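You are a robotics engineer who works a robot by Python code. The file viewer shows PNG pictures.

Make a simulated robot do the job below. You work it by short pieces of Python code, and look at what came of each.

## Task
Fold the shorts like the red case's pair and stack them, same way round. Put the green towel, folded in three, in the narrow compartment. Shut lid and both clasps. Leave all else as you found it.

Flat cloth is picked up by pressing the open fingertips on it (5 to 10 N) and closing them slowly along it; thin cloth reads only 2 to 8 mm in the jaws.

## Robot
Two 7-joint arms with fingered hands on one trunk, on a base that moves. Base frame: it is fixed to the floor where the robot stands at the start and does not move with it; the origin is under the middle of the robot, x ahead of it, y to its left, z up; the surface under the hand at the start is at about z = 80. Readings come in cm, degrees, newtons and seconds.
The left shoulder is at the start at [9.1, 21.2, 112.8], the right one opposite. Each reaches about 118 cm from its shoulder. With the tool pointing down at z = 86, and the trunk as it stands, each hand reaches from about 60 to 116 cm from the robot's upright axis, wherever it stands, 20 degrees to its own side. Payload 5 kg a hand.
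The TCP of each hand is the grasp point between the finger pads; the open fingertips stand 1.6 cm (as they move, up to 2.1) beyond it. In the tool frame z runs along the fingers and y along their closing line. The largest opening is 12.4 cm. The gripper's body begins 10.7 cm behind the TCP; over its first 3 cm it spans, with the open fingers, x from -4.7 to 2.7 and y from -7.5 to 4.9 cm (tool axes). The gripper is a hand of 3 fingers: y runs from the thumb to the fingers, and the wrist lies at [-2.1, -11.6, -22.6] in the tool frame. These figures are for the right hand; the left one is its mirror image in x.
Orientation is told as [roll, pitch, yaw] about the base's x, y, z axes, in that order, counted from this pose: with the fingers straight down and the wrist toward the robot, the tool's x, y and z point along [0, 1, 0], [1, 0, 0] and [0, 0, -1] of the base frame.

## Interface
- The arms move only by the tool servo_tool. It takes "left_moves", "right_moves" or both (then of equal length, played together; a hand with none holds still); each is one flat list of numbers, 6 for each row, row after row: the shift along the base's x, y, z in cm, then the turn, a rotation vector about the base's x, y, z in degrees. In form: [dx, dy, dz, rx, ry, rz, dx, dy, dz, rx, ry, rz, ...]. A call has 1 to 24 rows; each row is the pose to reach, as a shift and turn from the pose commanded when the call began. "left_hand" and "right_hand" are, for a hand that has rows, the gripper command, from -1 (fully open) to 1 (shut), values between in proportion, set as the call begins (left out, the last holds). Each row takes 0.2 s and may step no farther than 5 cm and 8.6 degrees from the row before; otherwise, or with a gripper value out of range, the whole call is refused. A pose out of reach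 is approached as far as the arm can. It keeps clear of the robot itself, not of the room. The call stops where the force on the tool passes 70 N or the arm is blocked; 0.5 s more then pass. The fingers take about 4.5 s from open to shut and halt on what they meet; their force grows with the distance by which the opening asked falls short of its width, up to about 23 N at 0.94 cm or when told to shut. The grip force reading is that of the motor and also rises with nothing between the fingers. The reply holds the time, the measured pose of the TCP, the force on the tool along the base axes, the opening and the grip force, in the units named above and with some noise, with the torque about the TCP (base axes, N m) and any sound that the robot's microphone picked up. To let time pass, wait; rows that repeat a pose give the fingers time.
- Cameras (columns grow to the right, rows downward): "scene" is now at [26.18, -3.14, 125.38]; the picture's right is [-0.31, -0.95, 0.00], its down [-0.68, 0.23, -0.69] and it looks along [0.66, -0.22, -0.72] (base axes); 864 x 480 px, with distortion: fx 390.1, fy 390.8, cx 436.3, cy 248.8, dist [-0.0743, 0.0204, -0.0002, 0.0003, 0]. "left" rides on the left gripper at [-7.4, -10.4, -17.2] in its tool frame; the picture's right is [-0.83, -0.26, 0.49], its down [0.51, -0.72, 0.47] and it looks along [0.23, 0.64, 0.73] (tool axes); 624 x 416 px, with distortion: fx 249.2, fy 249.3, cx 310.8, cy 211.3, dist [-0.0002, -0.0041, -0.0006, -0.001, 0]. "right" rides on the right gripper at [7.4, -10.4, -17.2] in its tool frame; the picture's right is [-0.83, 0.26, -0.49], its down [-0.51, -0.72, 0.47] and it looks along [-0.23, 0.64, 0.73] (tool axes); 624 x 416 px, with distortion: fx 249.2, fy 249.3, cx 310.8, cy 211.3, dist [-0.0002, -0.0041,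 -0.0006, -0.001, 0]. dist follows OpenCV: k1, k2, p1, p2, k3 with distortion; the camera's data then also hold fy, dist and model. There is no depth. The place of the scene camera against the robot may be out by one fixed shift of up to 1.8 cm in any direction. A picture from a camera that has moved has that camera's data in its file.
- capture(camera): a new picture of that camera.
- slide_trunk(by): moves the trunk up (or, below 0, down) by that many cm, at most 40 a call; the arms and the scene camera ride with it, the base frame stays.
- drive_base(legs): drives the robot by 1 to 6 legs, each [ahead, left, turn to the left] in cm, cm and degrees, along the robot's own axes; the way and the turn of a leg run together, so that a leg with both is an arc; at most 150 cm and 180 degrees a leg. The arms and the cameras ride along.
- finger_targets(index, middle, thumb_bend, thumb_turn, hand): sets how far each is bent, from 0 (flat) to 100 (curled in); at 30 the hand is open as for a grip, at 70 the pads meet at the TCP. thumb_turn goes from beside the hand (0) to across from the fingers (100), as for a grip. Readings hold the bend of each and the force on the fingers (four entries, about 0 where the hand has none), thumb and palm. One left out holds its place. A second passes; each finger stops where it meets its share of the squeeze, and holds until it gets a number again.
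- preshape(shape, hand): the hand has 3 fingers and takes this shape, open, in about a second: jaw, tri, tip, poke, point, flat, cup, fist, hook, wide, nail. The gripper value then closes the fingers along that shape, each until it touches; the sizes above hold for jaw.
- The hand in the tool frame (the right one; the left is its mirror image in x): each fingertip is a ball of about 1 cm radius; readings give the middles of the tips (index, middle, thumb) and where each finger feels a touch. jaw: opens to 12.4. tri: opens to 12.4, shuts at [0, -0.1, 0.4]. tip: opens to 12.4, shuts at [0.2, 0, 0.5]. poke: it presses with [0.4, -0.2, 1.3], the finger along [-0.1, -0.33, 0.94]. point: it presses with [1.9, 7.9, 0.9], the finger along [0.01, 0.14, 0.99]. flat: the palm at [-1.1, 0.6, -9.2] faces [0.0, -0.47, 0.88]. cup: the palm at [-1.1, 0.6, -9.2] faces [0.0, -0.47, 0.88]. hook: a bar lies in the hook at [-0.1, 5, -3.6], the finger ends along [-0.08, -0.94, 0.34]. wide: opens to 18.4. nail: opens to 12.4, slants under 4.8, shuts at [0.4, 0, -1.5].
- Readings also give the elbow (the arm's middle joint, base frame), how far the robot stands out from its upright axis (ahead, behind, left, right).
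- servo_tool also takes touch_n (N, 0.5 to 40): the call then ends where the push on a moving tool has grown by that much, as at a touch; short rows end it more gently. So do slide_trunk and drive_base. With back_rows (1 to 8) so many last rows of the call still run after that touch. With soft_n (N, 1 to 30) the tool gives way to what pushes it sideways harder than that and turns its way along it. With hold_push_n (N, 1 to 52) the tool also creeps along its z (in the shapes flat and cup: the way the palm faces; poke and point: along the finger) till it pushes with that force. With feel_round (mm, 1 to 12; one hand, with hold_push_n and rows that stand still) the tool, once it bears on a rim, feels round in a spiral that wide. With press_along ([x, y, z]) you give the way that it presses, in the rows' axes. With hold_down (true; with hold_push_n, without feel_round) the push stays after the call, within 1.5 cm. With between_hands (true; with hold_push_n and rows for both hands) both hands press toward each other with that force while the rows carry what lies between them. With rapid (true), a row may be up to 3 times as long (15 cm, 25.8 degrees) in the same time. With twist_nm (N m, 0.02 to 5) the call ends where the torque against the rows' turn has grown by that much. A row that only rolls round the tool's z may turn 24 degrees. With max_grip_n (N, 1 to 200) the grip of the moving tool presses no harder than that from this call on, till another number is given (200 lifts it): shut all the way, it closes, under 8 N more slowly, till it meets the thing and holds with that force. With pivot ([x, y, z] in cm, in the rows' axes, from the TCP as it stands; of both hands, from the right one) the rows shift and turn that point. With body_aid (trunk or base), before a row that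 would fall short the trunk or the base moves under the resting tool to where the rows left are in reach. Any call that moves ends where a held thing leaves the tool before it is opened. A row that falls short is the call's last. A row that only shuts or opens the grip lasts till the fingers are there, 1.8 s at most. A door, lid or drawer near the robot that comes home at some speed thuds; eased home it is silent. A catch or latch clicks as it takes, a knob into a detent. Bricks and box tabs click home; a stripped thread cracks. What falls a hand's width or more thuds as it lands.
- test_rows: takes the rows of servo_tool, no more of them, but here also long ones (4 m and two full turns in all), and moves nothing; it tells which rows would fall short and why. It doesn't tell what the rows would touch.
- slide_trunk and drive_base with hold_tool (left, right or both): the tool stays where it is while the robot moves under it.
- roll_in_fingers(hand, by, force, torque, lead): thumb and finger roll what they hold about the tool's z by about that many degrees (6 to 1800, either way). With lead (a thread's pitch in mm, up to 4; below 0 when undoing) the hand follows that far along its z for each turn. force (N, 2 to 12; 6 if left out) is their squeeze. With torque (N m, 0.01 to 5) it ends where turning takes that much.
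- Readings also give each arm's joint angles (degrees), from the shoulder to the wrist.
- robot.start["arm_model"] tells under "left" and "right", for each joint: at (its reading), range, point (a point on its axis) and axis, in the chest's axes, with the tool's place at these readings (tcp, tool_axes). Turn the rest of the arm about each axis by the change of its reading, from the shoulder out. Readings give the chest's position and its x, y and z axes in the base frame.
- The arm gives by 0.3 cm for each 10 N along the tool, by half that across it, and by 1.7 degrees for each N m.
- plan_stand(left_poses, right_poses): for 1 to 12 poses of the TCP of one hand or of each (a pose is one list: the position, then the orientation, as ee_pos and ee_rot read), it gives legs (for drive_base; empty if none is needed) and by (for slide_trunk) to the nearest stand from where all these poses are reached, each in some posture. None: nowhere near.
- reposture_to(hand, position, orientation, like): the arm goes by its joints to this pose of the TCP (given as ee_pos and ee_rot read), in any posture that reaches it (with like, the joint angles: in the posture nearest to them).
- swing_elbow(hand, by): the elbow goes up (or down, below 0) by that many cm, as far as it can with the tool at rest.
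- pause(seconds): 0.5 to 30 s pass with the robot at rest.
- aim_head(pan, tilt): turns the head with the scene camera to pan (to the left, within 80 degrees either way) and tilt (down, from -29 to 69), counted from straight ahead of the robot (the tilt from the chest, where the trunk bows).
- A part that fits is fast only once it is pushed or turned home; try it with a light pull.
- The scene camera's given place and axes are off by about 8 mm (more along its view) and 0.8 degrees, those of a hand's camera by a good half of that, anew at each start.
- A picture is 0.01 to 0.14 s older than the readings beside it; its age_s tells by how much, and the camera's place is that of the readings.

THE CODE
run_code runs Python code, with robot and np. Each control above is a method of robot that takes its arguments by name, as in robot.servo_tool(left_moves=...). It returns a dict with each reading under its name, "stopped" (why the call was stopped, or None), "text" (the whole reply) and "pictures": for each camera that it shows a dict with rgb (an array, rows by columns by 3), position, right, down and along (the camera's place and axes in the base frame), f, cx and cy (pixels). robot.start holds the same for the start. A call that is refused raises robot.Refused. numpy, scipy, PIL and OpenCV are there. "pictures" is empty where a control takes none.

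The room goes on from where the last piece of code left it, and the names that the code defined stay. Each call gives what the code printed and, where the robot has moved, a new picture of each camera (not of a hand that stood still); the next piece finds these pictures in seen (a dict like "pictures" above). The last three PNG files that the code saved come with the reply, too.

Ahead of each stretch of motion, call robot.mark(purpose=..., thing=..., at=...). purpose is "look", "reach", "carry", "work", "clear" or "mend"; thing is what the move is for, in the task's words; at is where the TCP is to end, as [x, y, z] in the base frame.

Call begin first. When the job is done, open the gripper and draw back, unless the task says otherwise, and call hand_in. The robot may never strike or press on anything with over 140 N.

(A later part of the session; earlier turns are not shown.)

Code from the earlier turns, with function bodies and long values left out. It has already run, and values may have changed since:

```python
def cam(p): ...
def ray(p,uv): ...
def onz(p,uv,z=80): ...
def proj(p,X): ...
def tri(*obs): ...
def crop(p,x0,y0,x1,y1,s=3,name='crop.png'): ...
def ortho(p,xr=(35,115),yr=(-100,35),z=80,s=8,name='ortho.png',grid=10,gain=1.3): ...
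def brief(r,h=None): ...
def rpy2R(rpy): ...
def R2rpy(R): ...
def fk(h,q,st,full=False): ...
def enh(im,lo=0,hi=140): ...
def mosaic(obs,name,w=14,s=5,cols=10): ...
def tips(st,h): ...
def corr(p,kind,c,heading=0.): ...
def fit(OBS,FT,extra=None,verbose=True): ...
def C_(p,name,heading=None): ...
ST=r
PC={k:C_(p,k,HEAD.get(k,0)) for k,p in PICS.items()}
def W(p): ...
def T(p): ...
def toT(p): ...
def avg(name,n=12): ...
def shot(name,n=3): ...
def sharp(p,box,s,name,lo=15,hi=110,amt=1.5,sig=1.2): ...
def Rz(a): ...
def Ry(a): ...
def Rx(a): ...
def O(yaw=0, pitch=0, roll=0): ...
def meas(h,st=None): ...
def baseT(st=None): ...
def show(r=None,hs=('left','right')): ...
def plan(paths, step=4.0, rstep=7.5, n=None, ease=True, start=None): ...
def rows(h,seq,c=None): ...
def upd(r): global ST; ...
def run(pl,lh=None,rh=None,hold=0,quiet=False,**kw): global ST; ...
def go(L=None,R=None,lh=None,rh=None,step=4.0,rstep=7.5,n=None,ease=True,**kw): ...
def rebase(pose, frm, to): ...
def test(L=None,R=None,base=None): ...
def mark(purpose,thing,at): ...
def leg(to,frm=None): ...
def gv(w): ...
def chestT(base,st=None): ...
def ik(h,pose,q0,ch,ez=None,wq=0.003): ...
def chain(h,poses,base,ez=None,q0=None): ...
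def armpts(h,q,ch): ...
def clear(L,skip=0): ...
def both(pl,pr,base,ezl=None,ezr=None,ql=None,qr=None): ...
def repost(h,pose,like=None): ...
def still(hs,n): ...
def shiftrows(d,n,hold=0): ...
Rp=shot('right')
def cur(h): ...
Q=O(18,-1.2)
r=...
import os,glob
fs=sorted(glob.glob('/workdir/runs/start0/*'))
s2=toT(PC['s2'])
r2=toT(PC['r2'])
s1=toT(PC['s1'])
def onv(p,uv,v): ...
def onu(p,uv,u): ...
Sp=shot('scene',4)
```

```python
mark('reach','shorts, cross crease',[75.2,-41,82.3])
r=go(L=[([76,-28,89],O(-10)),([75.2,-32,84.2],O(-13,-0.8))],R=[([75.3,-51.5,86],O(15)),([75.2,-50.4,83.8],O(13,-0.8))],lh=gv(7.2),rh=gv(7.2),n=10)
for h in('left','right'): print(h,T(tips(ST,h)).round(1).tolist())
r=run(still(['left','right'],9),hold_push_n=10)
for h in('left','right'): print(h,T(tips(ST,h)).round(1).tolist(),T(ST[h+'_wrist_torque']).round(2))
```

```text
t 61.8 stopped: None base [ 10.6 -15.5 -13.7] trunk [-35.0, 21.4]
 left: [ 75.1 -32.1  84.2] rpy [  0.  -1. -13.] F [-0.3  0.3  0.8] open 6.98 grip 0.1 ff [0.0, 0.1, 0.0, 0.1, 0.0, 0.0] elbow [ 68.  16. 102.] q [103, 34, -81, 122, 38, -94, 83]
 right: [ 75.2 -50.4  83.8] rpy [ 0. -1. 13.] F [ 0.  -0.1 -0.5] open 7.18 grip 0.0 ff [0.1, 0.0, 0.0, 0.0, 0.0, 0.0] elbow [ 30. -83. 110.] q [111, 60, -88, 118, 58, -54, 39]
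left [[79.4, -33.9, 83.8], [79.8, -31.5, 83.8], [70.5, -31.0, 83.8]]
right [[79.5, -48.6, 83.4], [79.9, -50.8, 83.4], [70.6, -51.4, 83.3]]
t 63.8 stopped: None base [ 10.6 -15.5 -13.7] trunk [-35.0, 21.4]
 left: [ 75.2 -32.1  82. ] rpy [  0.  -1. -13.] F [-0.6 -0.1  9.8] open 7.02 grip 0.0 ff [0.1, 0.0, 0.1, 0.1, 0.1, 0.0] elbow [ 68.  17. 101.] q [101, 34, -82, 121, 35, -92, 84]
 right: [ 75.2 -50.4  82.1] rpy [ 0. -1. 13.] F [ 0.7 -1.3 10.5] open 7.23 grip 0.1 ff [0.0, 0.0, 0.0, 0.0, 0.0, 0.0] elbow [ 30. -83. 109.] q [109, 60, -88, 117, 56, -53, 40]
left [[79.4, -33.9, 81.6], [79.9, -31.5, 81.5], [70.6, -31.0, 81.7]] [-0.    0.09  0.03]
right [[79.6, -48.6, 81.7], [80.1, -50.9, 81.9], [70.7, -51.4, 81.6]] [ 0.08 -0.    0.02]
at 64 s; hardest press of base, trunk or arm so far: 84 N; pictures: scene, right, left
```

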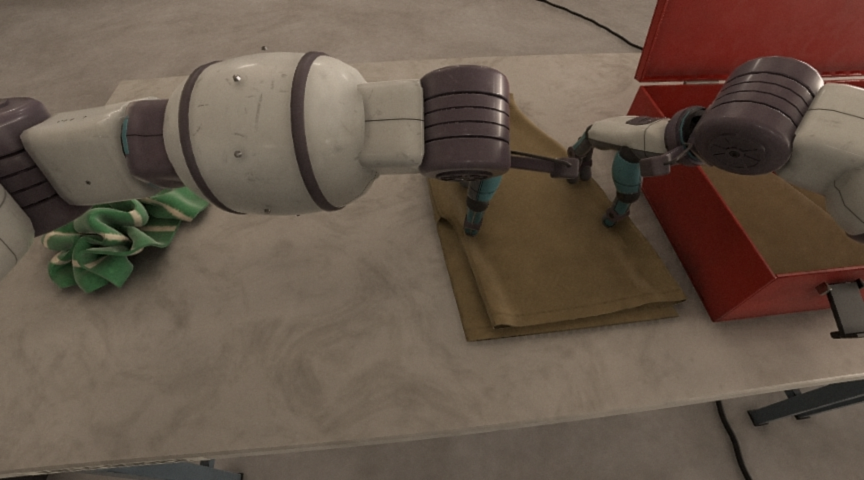

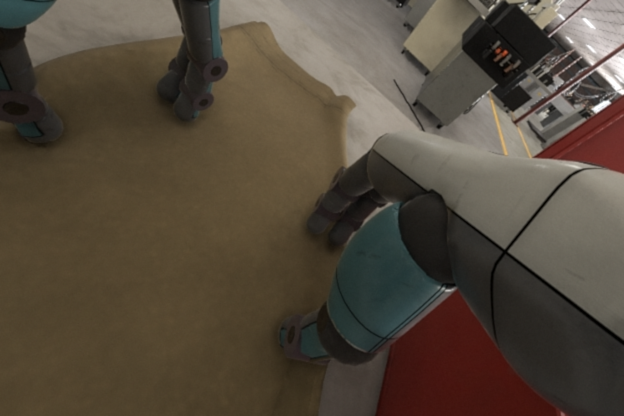

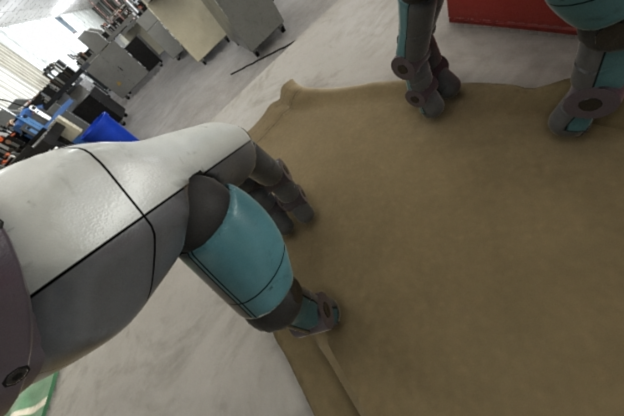

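```python
r=run(still(['left','right'],16),lh=1,rh=1,hold_push_n=10)
Sp=shot('scene',4);Lp=shot('left');Rp=shot('right')
crop(Sp,390,60,700,360,4,'c1.png');crop(Lp,340,0,624,200,4,'c2.png');crop(Rp,0,0,284,200,4,'c3.png')
```

```text
t 70.6 stopped: None base [ 10.6 -15.5 -13.7] trunk [-35.0, 21.4]
 left: [ 75.1 -32.2  82. ] rpy [ -0.  -1. -13.] F [-0.6 -2.5 10.9] open 0.0 grip 23.1 ff [0.0, 0.0, 0.0, 0.1, 0.0, 0.0] elbow [ 68.  17. 101.] q [101, 34, -82, 121, 35, -92, 83]
 right: [ 75.2 -50.2  82.1] rpy [ 0. -1. 13.] F [-0.8  3.6  9.9] open 0.88 grip 22.6 ff [0.1, 0.0, 0.0, 0.0, 0.0, 0.0] elbow [ 30. -83. 109.] q [109, 60, -88, 117, 56, -52, 40]
at 71 s; hardest press of base, trunk or arm so far: 84 N; pictures: scene, right, left, c1.png, c2.png, c3.png
```

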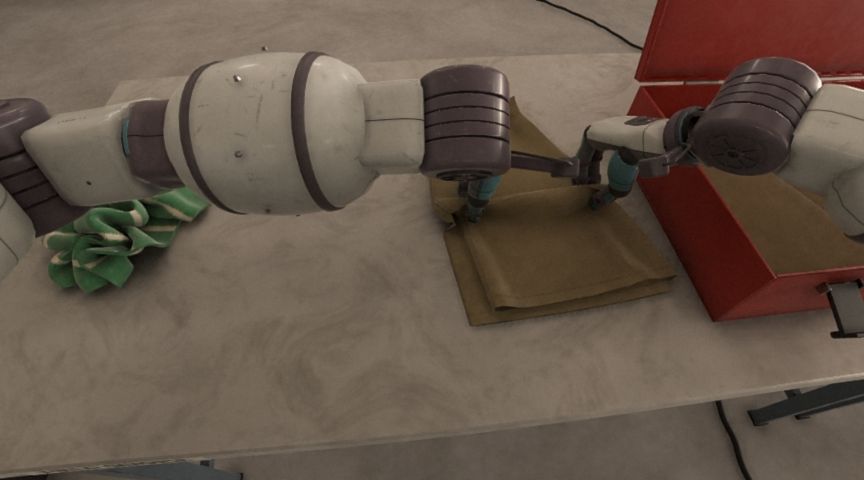

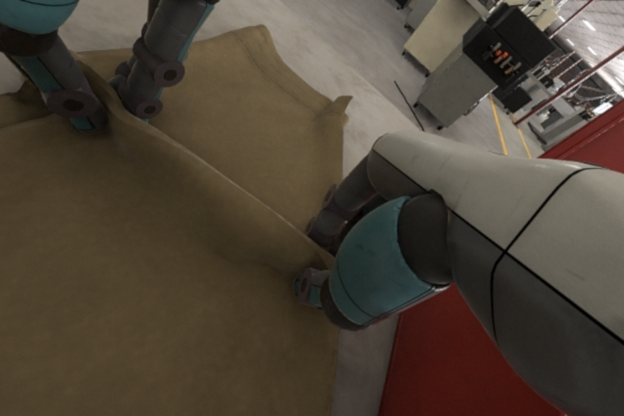

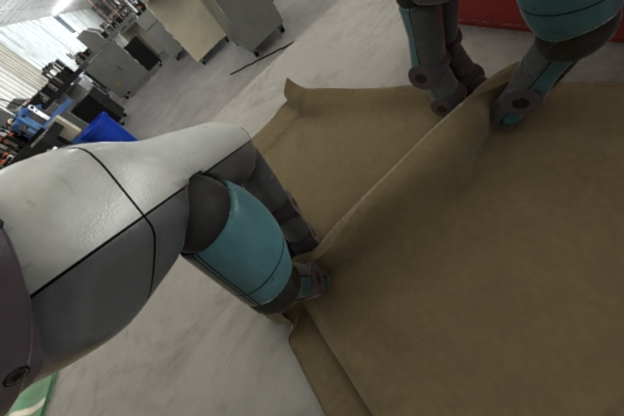

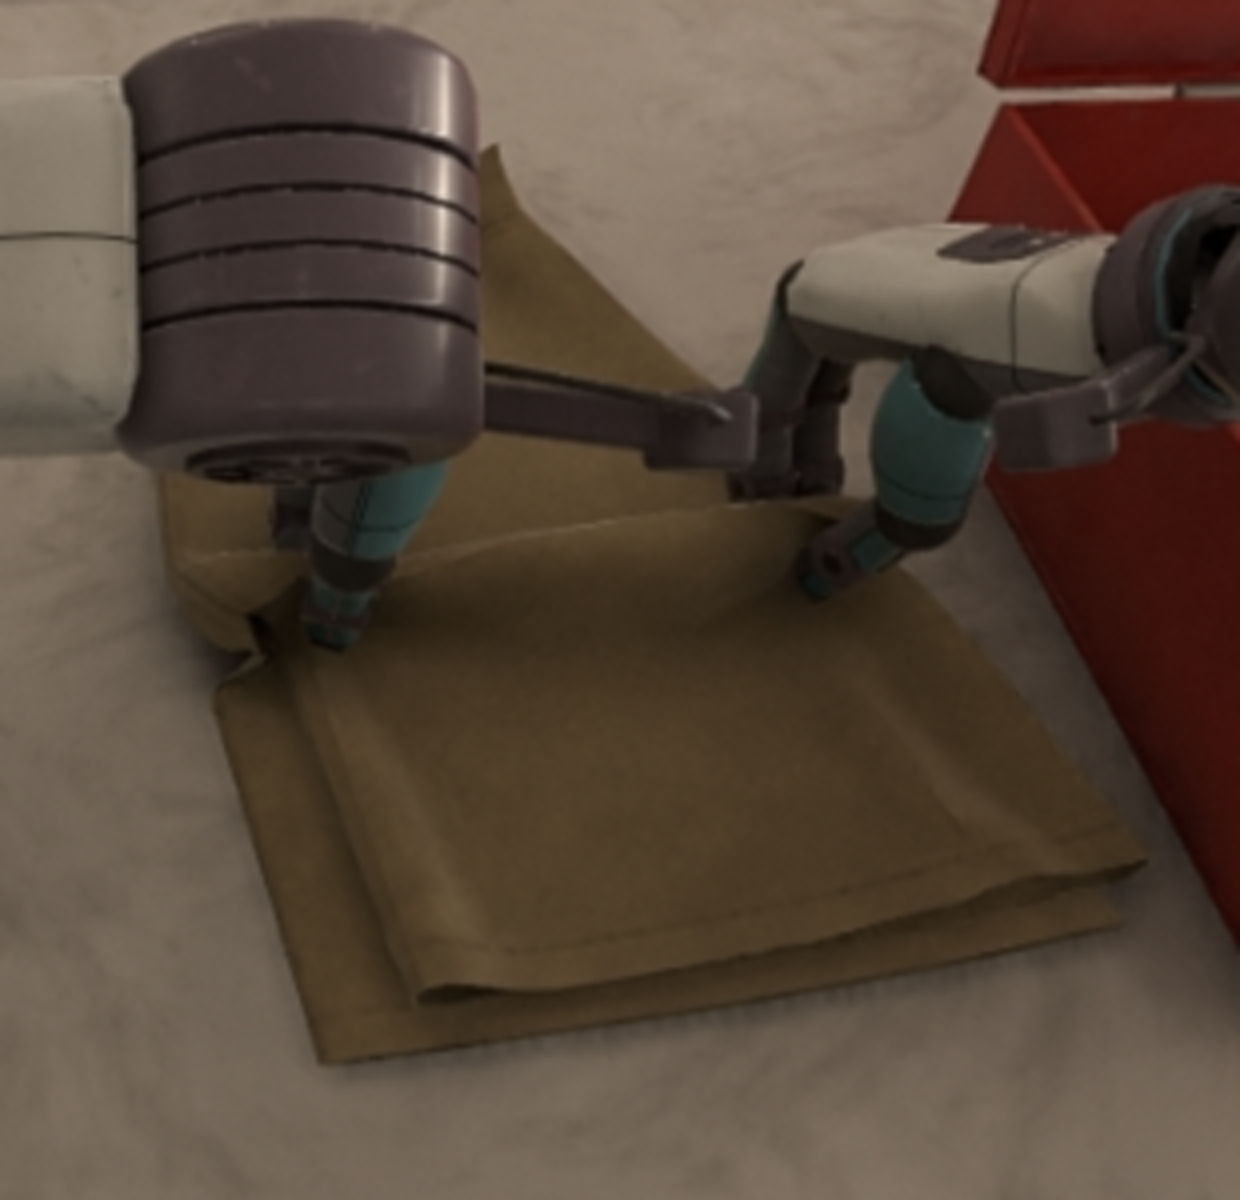

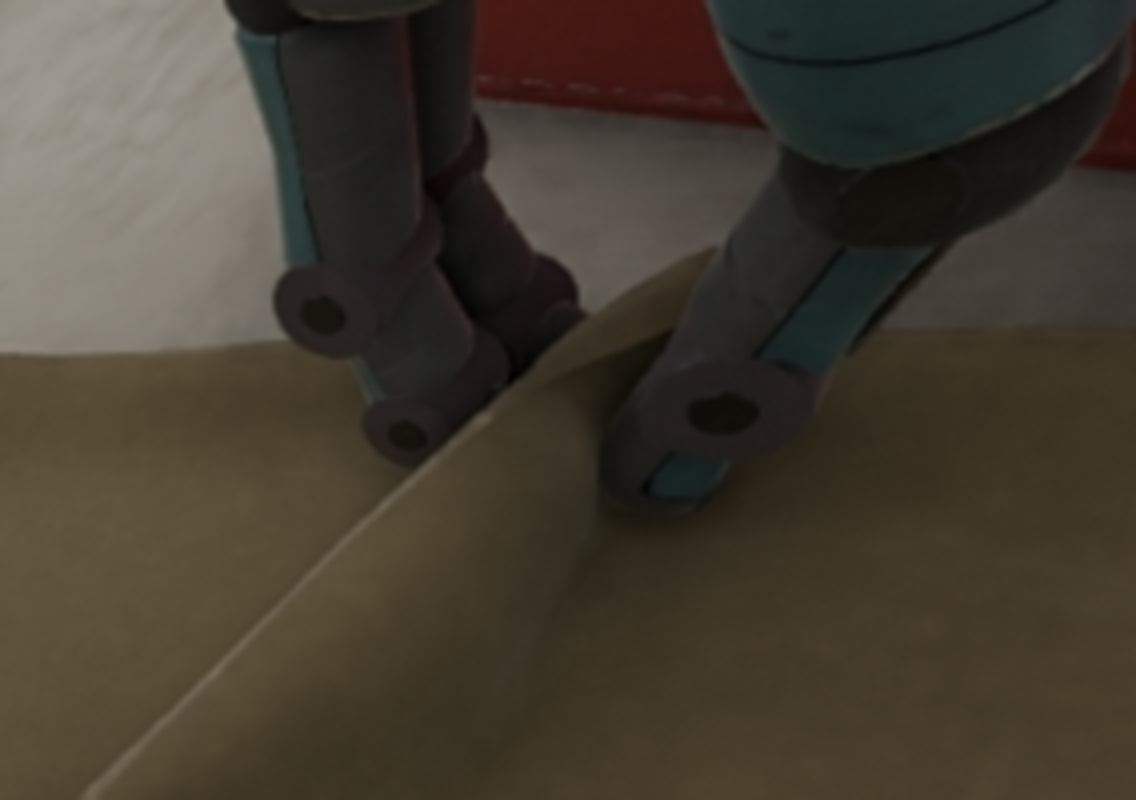

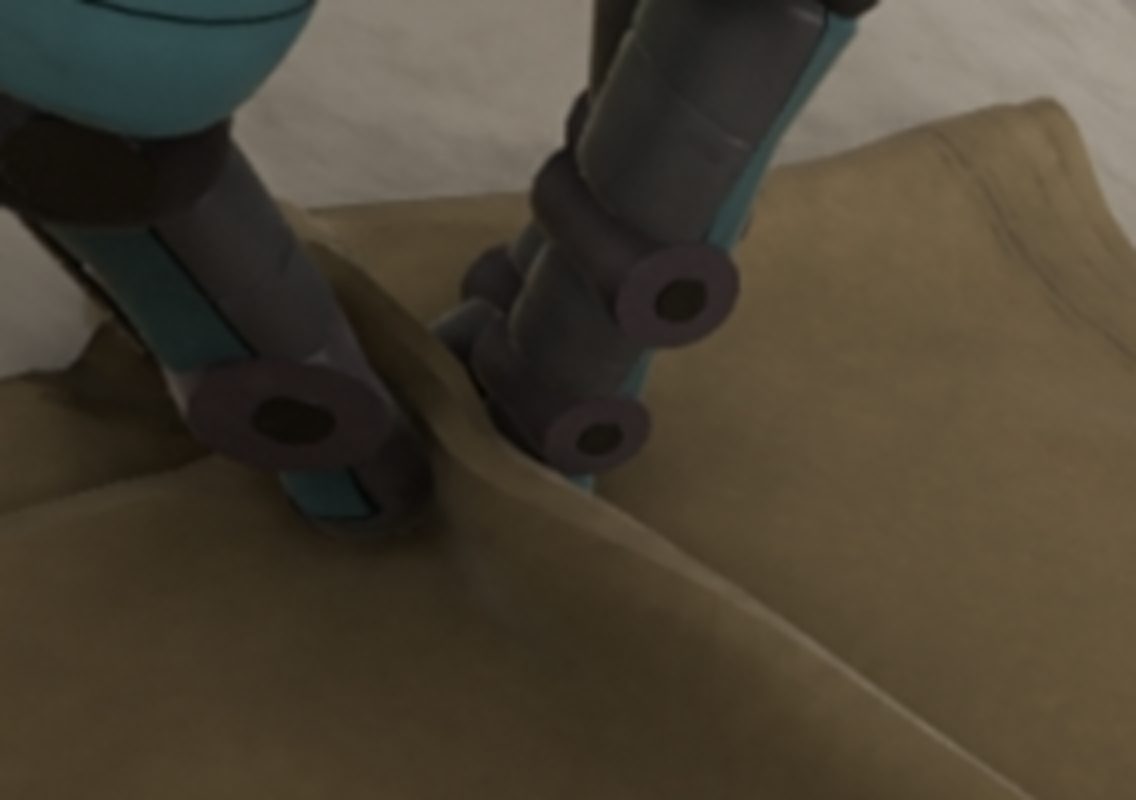

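```python
mark('carry','shorts',[75.2,-41,102])
r=go(L=[([75.2,-32.4,86],O(-13)),([76,-32.4,102],O(-13))],R=[([75.2,-50.1,86],O(13)),([76,-50.1,102],O(13))],step=2.2)
Sp=shot('scene',4)
crop(Sp,390,40,700,340,4,'c1.png')
```

```text
t 73.3 stopped: None base [ 10.6 -15.5 -13.7] trunk [-35.0, 21.4]
 left: [ 76.1 -32.3 101.4] rpy [  1.  -0. -13.] F [-0.  -0.7 -0.6] open 0.0 grip 22.8 ff [0.0, 0.0, 0.0, 0.1, 0.0, 0.0] elbow [ 71.  14. 111.] q [114, 31, -70, 121, 54, -104, 79]
 right: [ 76.1 -50.3 101.3] rpy [-0.  0. 13.] F [ 0.1  0.8 -1.5] open 0.85 grip 22.6 ff [0.1, 0.0, 0.0, 0.0, 0.0, 0.1] elbow [ 32. -83. 117.] q [124, 59, -81, 117, 75, -68, 34]
at 74 s; hardest press of base, trunk or arm so far: 84 N; pictures: scene, right, left, c1.png
```

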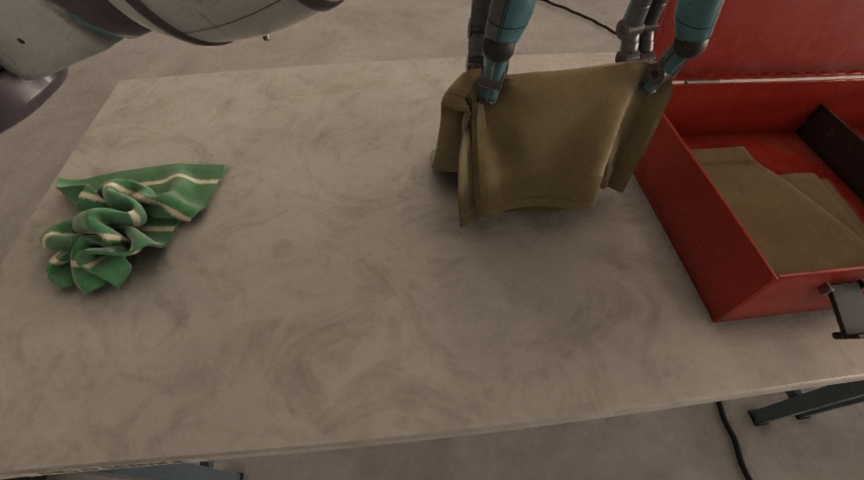

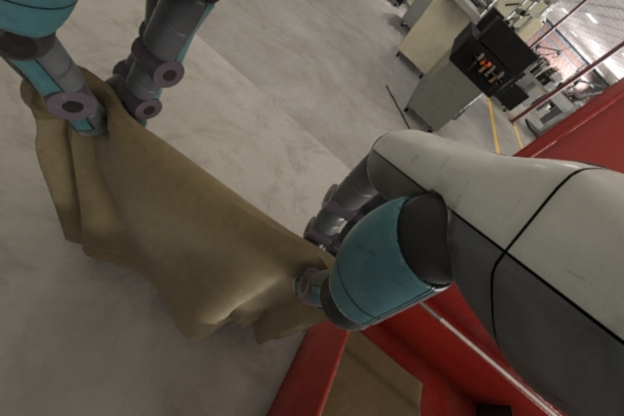

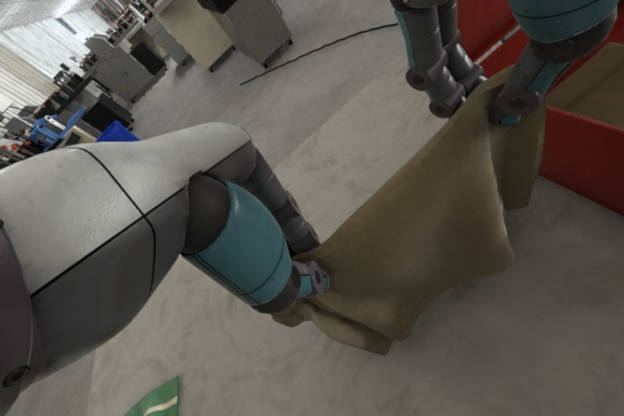

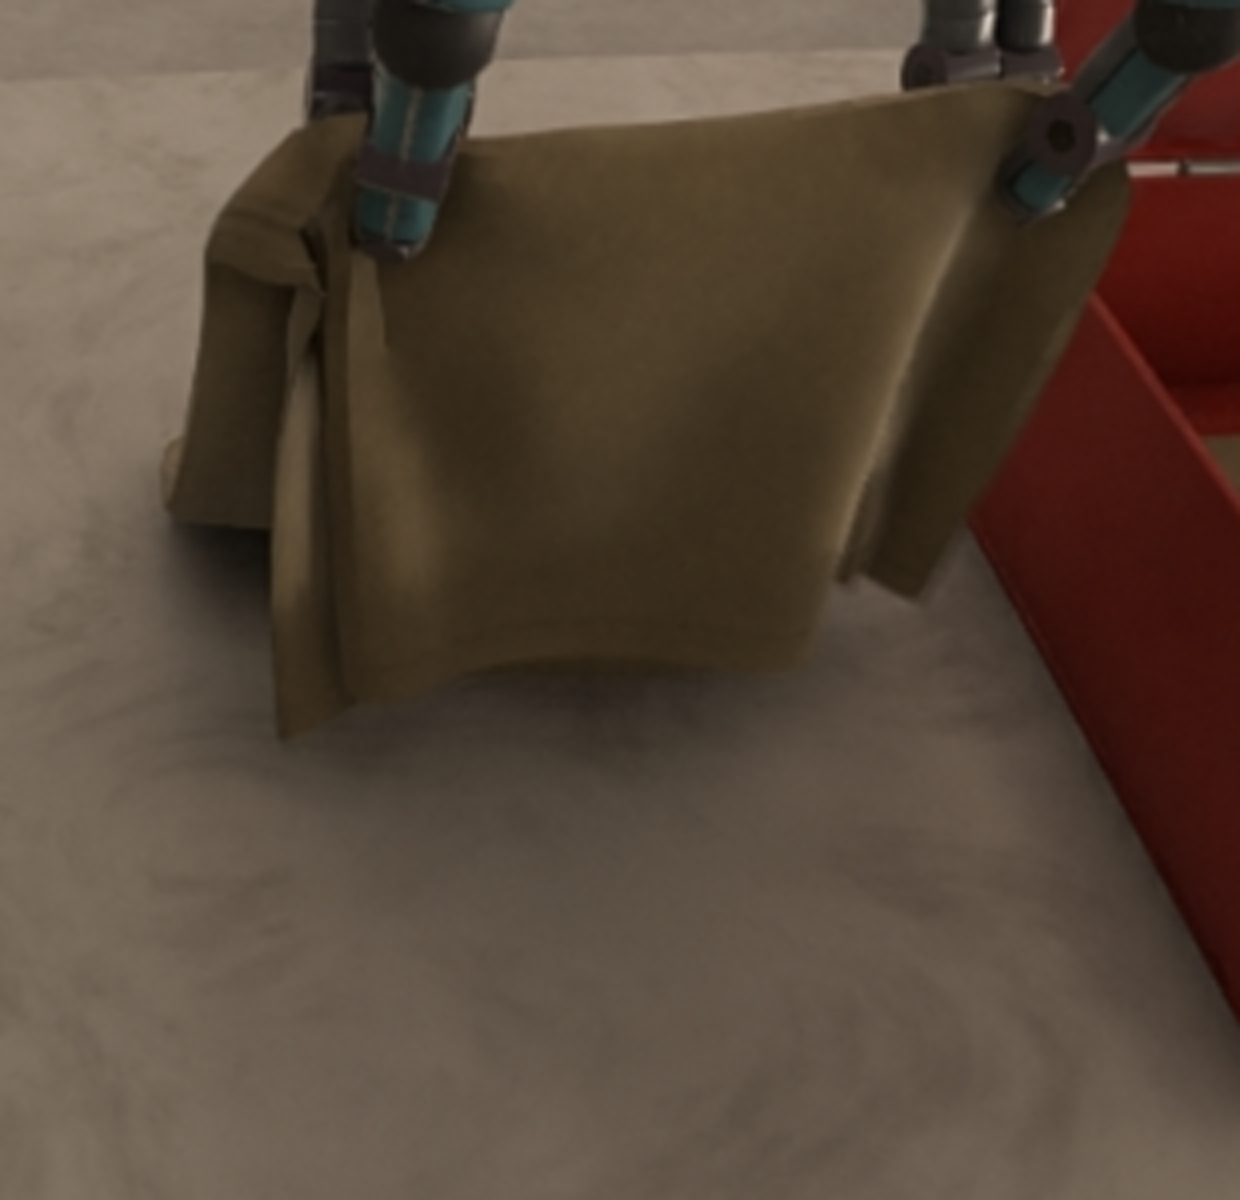

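```python
mark('carry','shorts',[76,-78.5,121])
r=upd(robot.slide_trunk(by=19.5));show(r)
if r['stopped'] is None and min(meas('left')[0][2],meas('right')[0][2])>119.5:
    b=baseT();to=(b[0]-1.5,b[1]-37.2,b[2])
    r=upd(robot.drive_base(legs=[leg(to)]));show(r)
```

```text
t 77.6 stopped: None base [ 10.6 -15.5 -13.7] trunk [-54.5, 1.9]
 left: [ 76.3 -32.4 120.8] rpy [  1.  -0. -13.] F [ 0.3 -1.9 -0.4] open 0.0 grip 23.2 ff [0.0, 0.1, 0.0, 0.0, 0.0, 0.0] elbow [ 63.  10. 121.] q [78, 24, -54, 112, 39, -109, 62]
 right: [ 76.2 -50.4 120.8] rpy [-0.  1. 13.] F [ 0.   1.4 -1.2] open 0.83 grip 22.5 ff [0.0, 0.1, 0.0, 0.0, 0.1, 0.1] elbow [ 31. -77. 127.] q [81, 49, -54, 106, 68, -80, 24]
t 81.5 stopped: None base [  9.3 -53.1 -13.9] trunk [-54.5, 1.8]
 left: [ 74.5 -69.6 120.9] rpy [  1.  -0. -13.] F [-0.5 -1.6 -0.9] open 0.0 grip 23.1 ff [0.0, 0.0, 0.0, 0.0, 0.0, 0.0] elbow [ 61. -27. 121.] q [78, 24, -54, 112, 39, -109, 62]
 right: [ 74.4 -87.6 120.8] rpy [ 0.  0. 13.] F [-0.4  1.5 -1.8] open 0.83 grip 22.6 ff [0.0, 0.0, 0.0, 0.0, 0.0, 0.0] elbow [  30. -115.  127.] q [81, 49, -54, 106, 68, -80, 24]
at 82 s; hardest press of base, trunk or arm so far: 84 N; pictures: scene, right, left
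```

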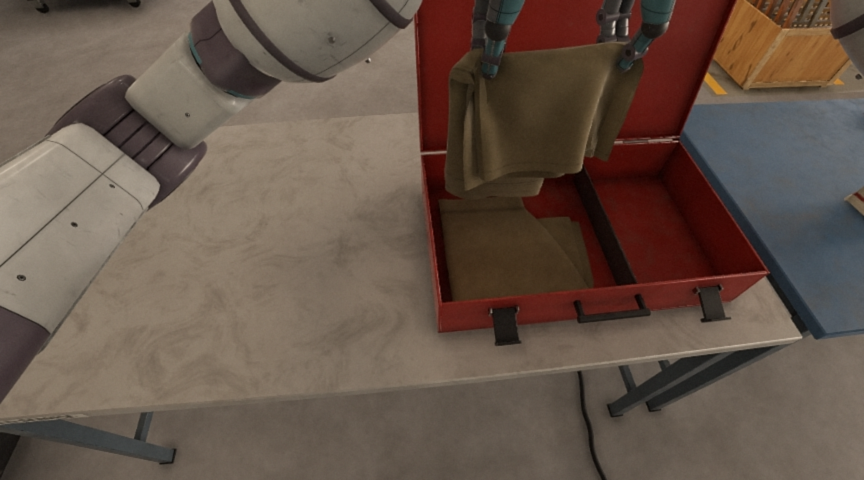

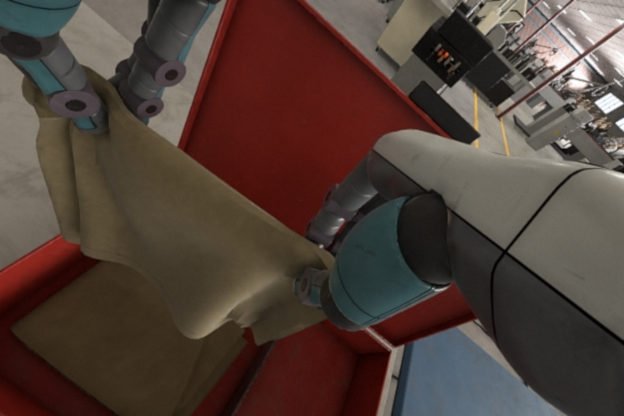

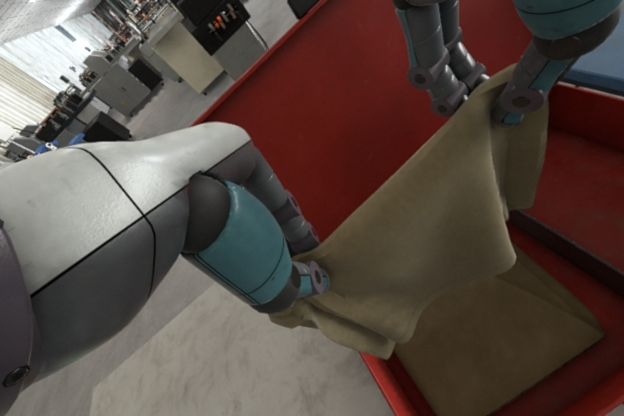

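```python
Sp=shot('scene',8);Lp=shot('left');Rp=shot('right')
crop(Sp,410,20,680,320,4,'c1.png')
print(Sp['position'])
print('case check',onz(Sp,(439,332)).round(1),onz(Sp,(438,303),91.4).round(1),onz(Sp,(768,272),91.4).round(1),onz(Sp,(421,154),91.4).round(1),onz(Sp,(680,142),91.4).round(1))
print('model',onz(Sp,(439,199),81.5).round(1),onz(Sp,(522,197),81.5).round(1),onz(Sp,(580,222),80.7).round(1))
for uv in [(446,190),(462,198),(538,195),(545,177)]: print(uv,onz(Sp,uv,95).round(1),onu(Sp,uv,75))
print('hem R',tri((Sp,(607,161)),(Lp,(531,208)),(Rp,(258,344))))
print('hem L',tri((Sp,(466,190)),(Lp,(390,358)),(Rp,(66,240))))
print('hem bulge',tri((Sp,(580,171)),(Lp,(512,266)),(Rp,(190,339))))
```

```text
[ 25.04956656 -56.84494671 148.42256166]
case check [ 53.6 -61.1  80. ] [ 53.8 -60.8  91.4] [  53.7 -120.8   91.4] [ 89.5 -60.9  91.4] [  89.  -120.9   91.4]
model [ 85.2 -64.5  81.5] [ 84.  -83.8  81.5] [ 76.1 -95.5  80.7]
(446, 190) [ 75.2 -64.5  95. ] [ 75.  -64.5  95.2]
(462, 198) [ 72.9 -67.2  95. ] [ 75.  -67.6  92.6]
(538, 195) [ 72.4 -81.5  95. ] [ 75.  -82.8  92. ]
(545, 177) [ 76.9 -84.1  95. ] [ 75.  -83.1  96.9]
hem R (array([ 71.83, -91.34, 103.25]), array([0.38, 0.32, 0.41]))
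hem L (array([ 68.67, -66.68, 101.72]), array([0.15, 0.22, 0.31]))
hem bulge (array([ 67.87, -84.2 , 105.28]), array([0.63, 0.52, 0.3 ]))
at 83 s; hardest press of base, trunk or arm so far: 84 N; pictures: c1.png
```

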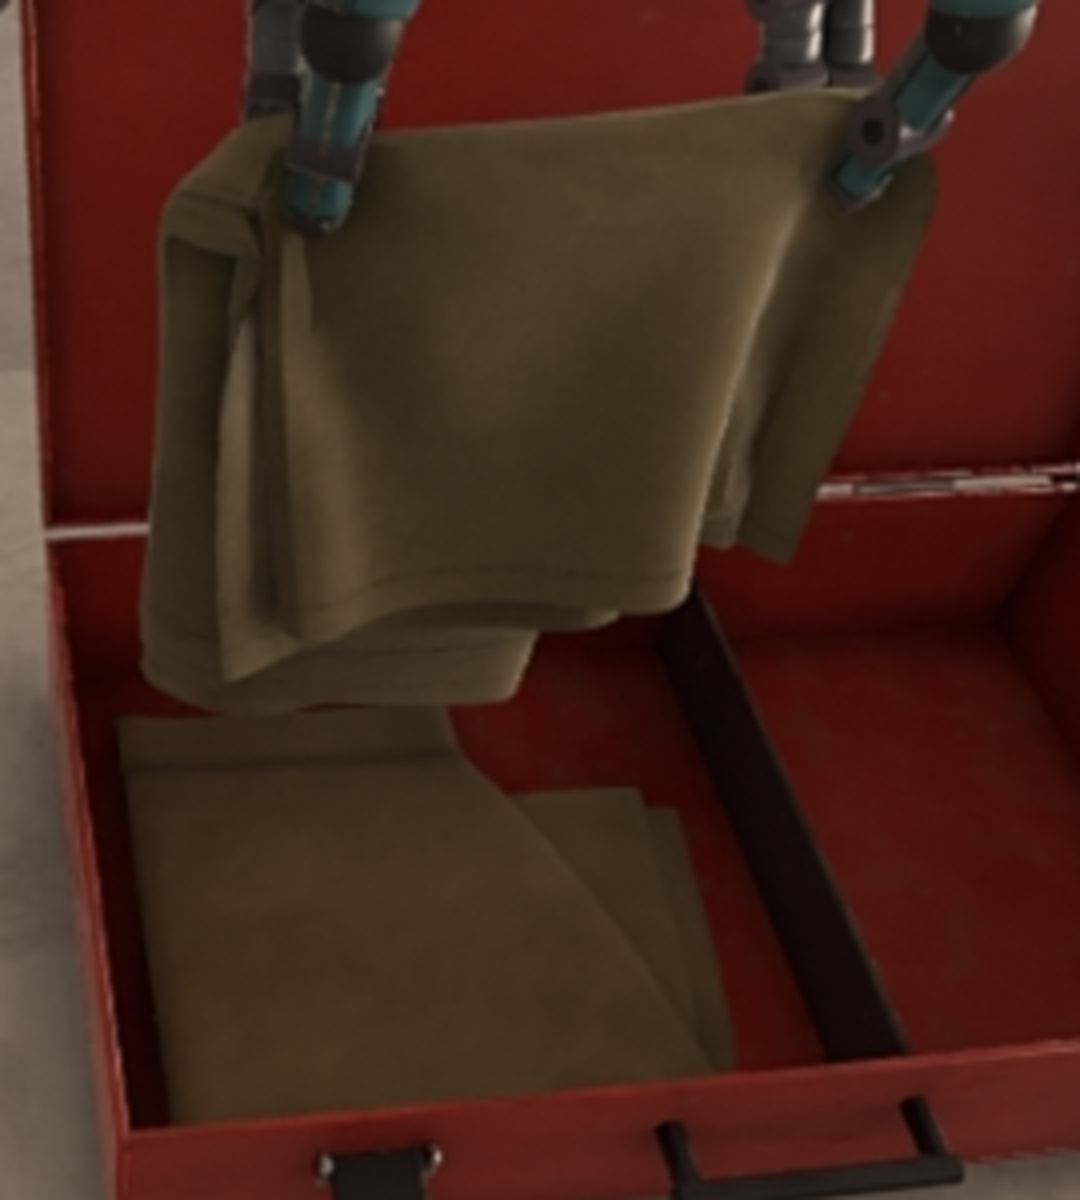

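```python
wp=[(82.5,116,-7),(87.2,110,-12),(86.5,105,-12),(84.5,100.5,-12),(79,98.3,-12),(72,93.3,-8)]
Lw=[([u,-69.5,z],O(-13,p)) for u,z,p in wp];Rw=[([u,-87.4,z],O(13,p)) for u,z,p in wp]
ex=[(64,86.5,2),(61,84.5,6)]
test(L=Lw+[([u,-69.5,z],O(-13,p)) for u,z,p in ex],R=Rw+[([u,-87.4,z],O(13,p)) for u,z,p in ex])
mark('carry','shorts',[61,-78.5,84.5])
r=go(L=Lw,R=Rw,step=2.0)
Sp=shot('scene',4)
crop(Sp,410,100,680,340,4,'c1.png')
```

```text
every row is in reach
t 88.0 stopped: None base [  9.3 -53.1 -13.9] trunk [-54.5, 1.8]
 left: [ 72.  -69.4  93.3] rpy [  2.  -8. -13.] F [-0.  -1.7 -0.2] open 0.0 grip 23.0 ff [0.0, 0.0, 0.0, 0.1, 0.0, 0.0] elbow [ 53. -21. 108.] q [59, 29, -69, 112, 12, -88, 70]
 right: [ 72.  -87.2  93.4] rpy [-2. -8. 13.] F [ 0.3  0.9 -1. ] open 0.78 grip 22.8 ff [0.1, 0.0, 0.0, 0.0, 0.0, 0.1] elbow [  20. -115.  115.] q [55, 52, -59, 109, 41, -51, 29]
at 88 s; hardest press of base, trunk or arm so far: 84 N; pictures: scene, right, left, c1.png
```

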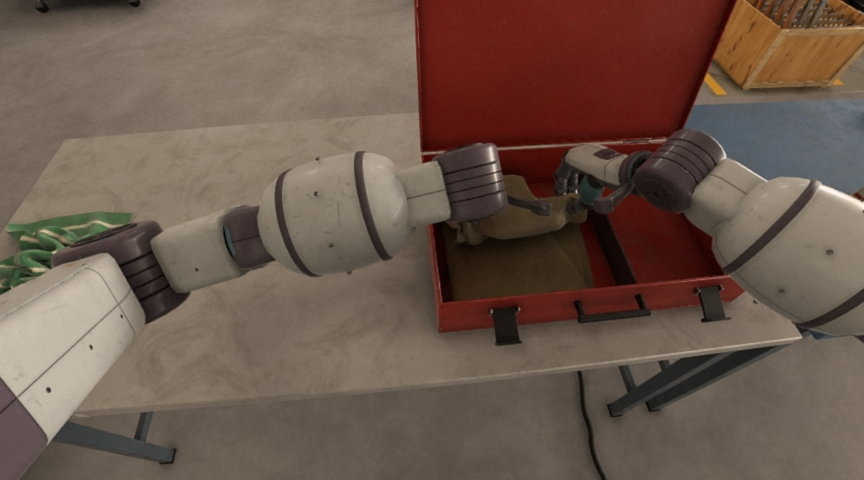

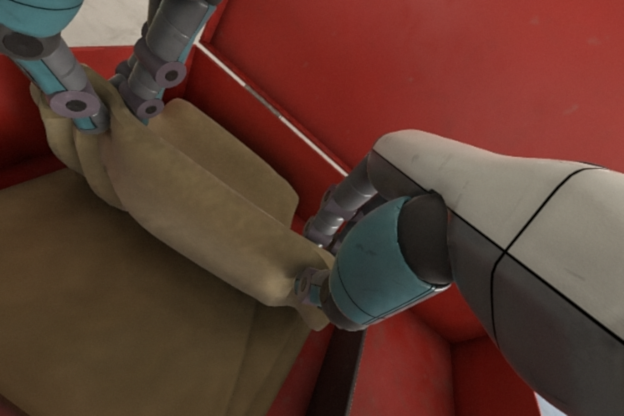

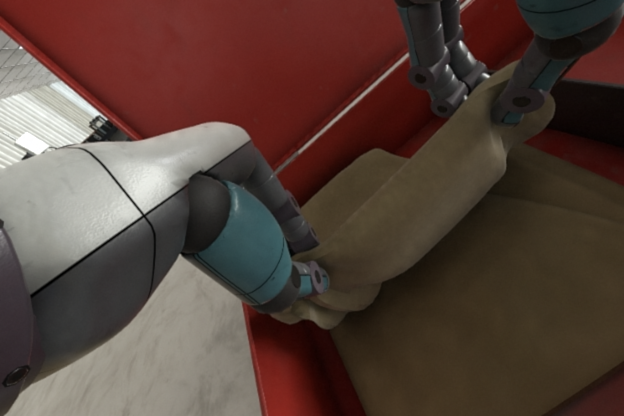

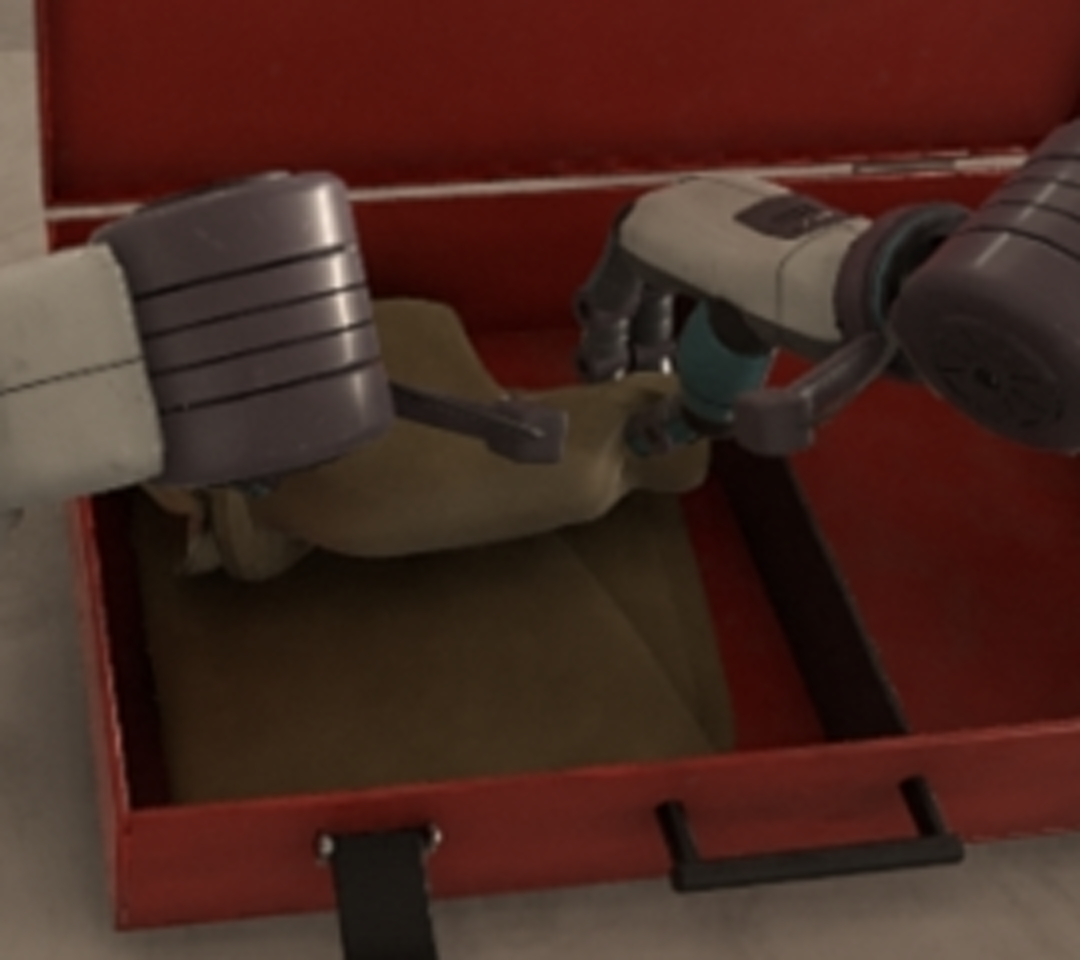

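```python
Lp=shot('left',10);Rp=shot('right',10);Sp=shot('scene',10)
sharp(Rp,(130,80,340,300),5,'c1.png',lo=10,hi=140,amt=1)
sharp(Lp,(270,120,470,340),5,'c2.png',lo=10,hi=140,amt=1)
print(tri((Lp,(378,149)),(Rp,(298,198)),(Sp,(522,177))))
print(onz(Rp,(180,99),84).round(1),onz(Rp,(180,99),83).round(1),onz(Rp,(298,198),83).round(1))
```

```text
(array([ 85.06, -82.93,  87.02]), array([0.26, 0.27, 0.01]))
[ 88.8 -60.9  84. ] [ 90.1 -60.   83. ] [ 90.5 -83.   83. ]
at 88 s; hardest press of base, trunk or arm so far: 84 N; pictures: c1.png, c2.png
```

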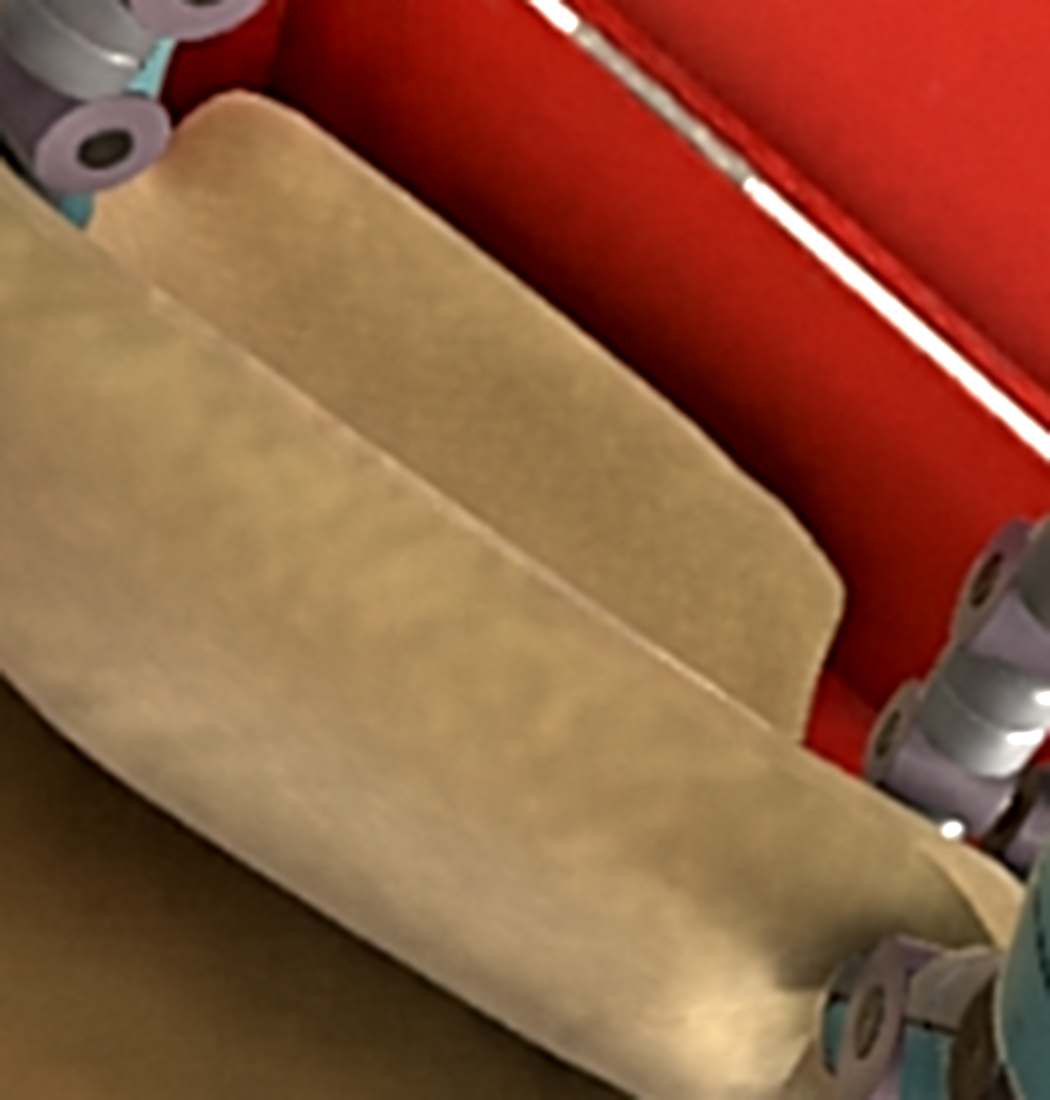

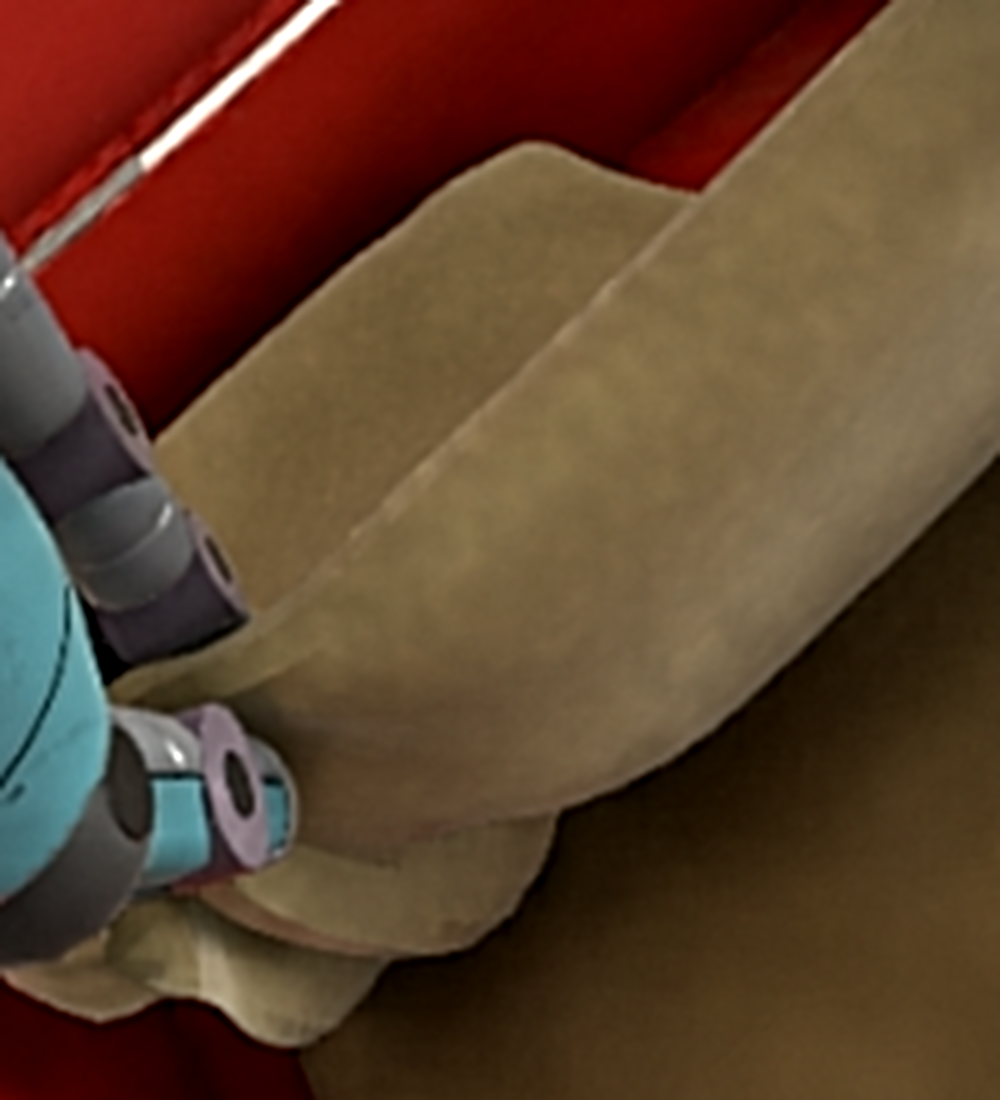

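```python
wp=[(66.5,92.8,-3),(63,90,3),(61.3,87,7)]
Lw=[([u,-69.5,z],O(-13,p)) for u,z,p in wp];Rw=[([u,-87.4,z],O(13,p)) for u,z,p in wp]
r=go(L=Lw,R=Rw,step=1.8,rstep=3)
Lp=shot('left',6);Rp=shot('right',6);Sp=shot('scene',6)
ortho(Rp,xr=(50,95),yr=(-105,-58),z=82.8,s=16,name='o2.png',grid=5,gain=2)
crop(Sp,410,130,680,350,4,'c1.png')
```

```text
t 90.4 stopped: None base [  9.3 -53.1 -13.9] trunk [-54.5, 1.8]
 left: [ 61.3 -69.5  87. ] rpy [ -1.   7. -13.] F [ 0.9 -0.9  0. ] open 0.0 grip 22.7 ff [0.0, 0.1, 0.0, 0.0, 0.0, 0.0] elbow [ 50. -21. 104.] q [52, 28, -69, 115, 20, -92, 73]
 right: [ 61.3 -87.4  87. ] rpy [ 2.  7. 13.] F [ 0.   0.6 -0.9] open 0.75 grip 22.6 ff [0.1, 0.0, 0.1, 0.1, 0.0, 0.0] elbow [  16. -116.  116.] q [52, 57, -62, 113, 49, -58, 29]
at 90 s; hardest press of base, trunk or arm so far: 84 N; pictures: scene, right, left, o2.png, c1.png
```

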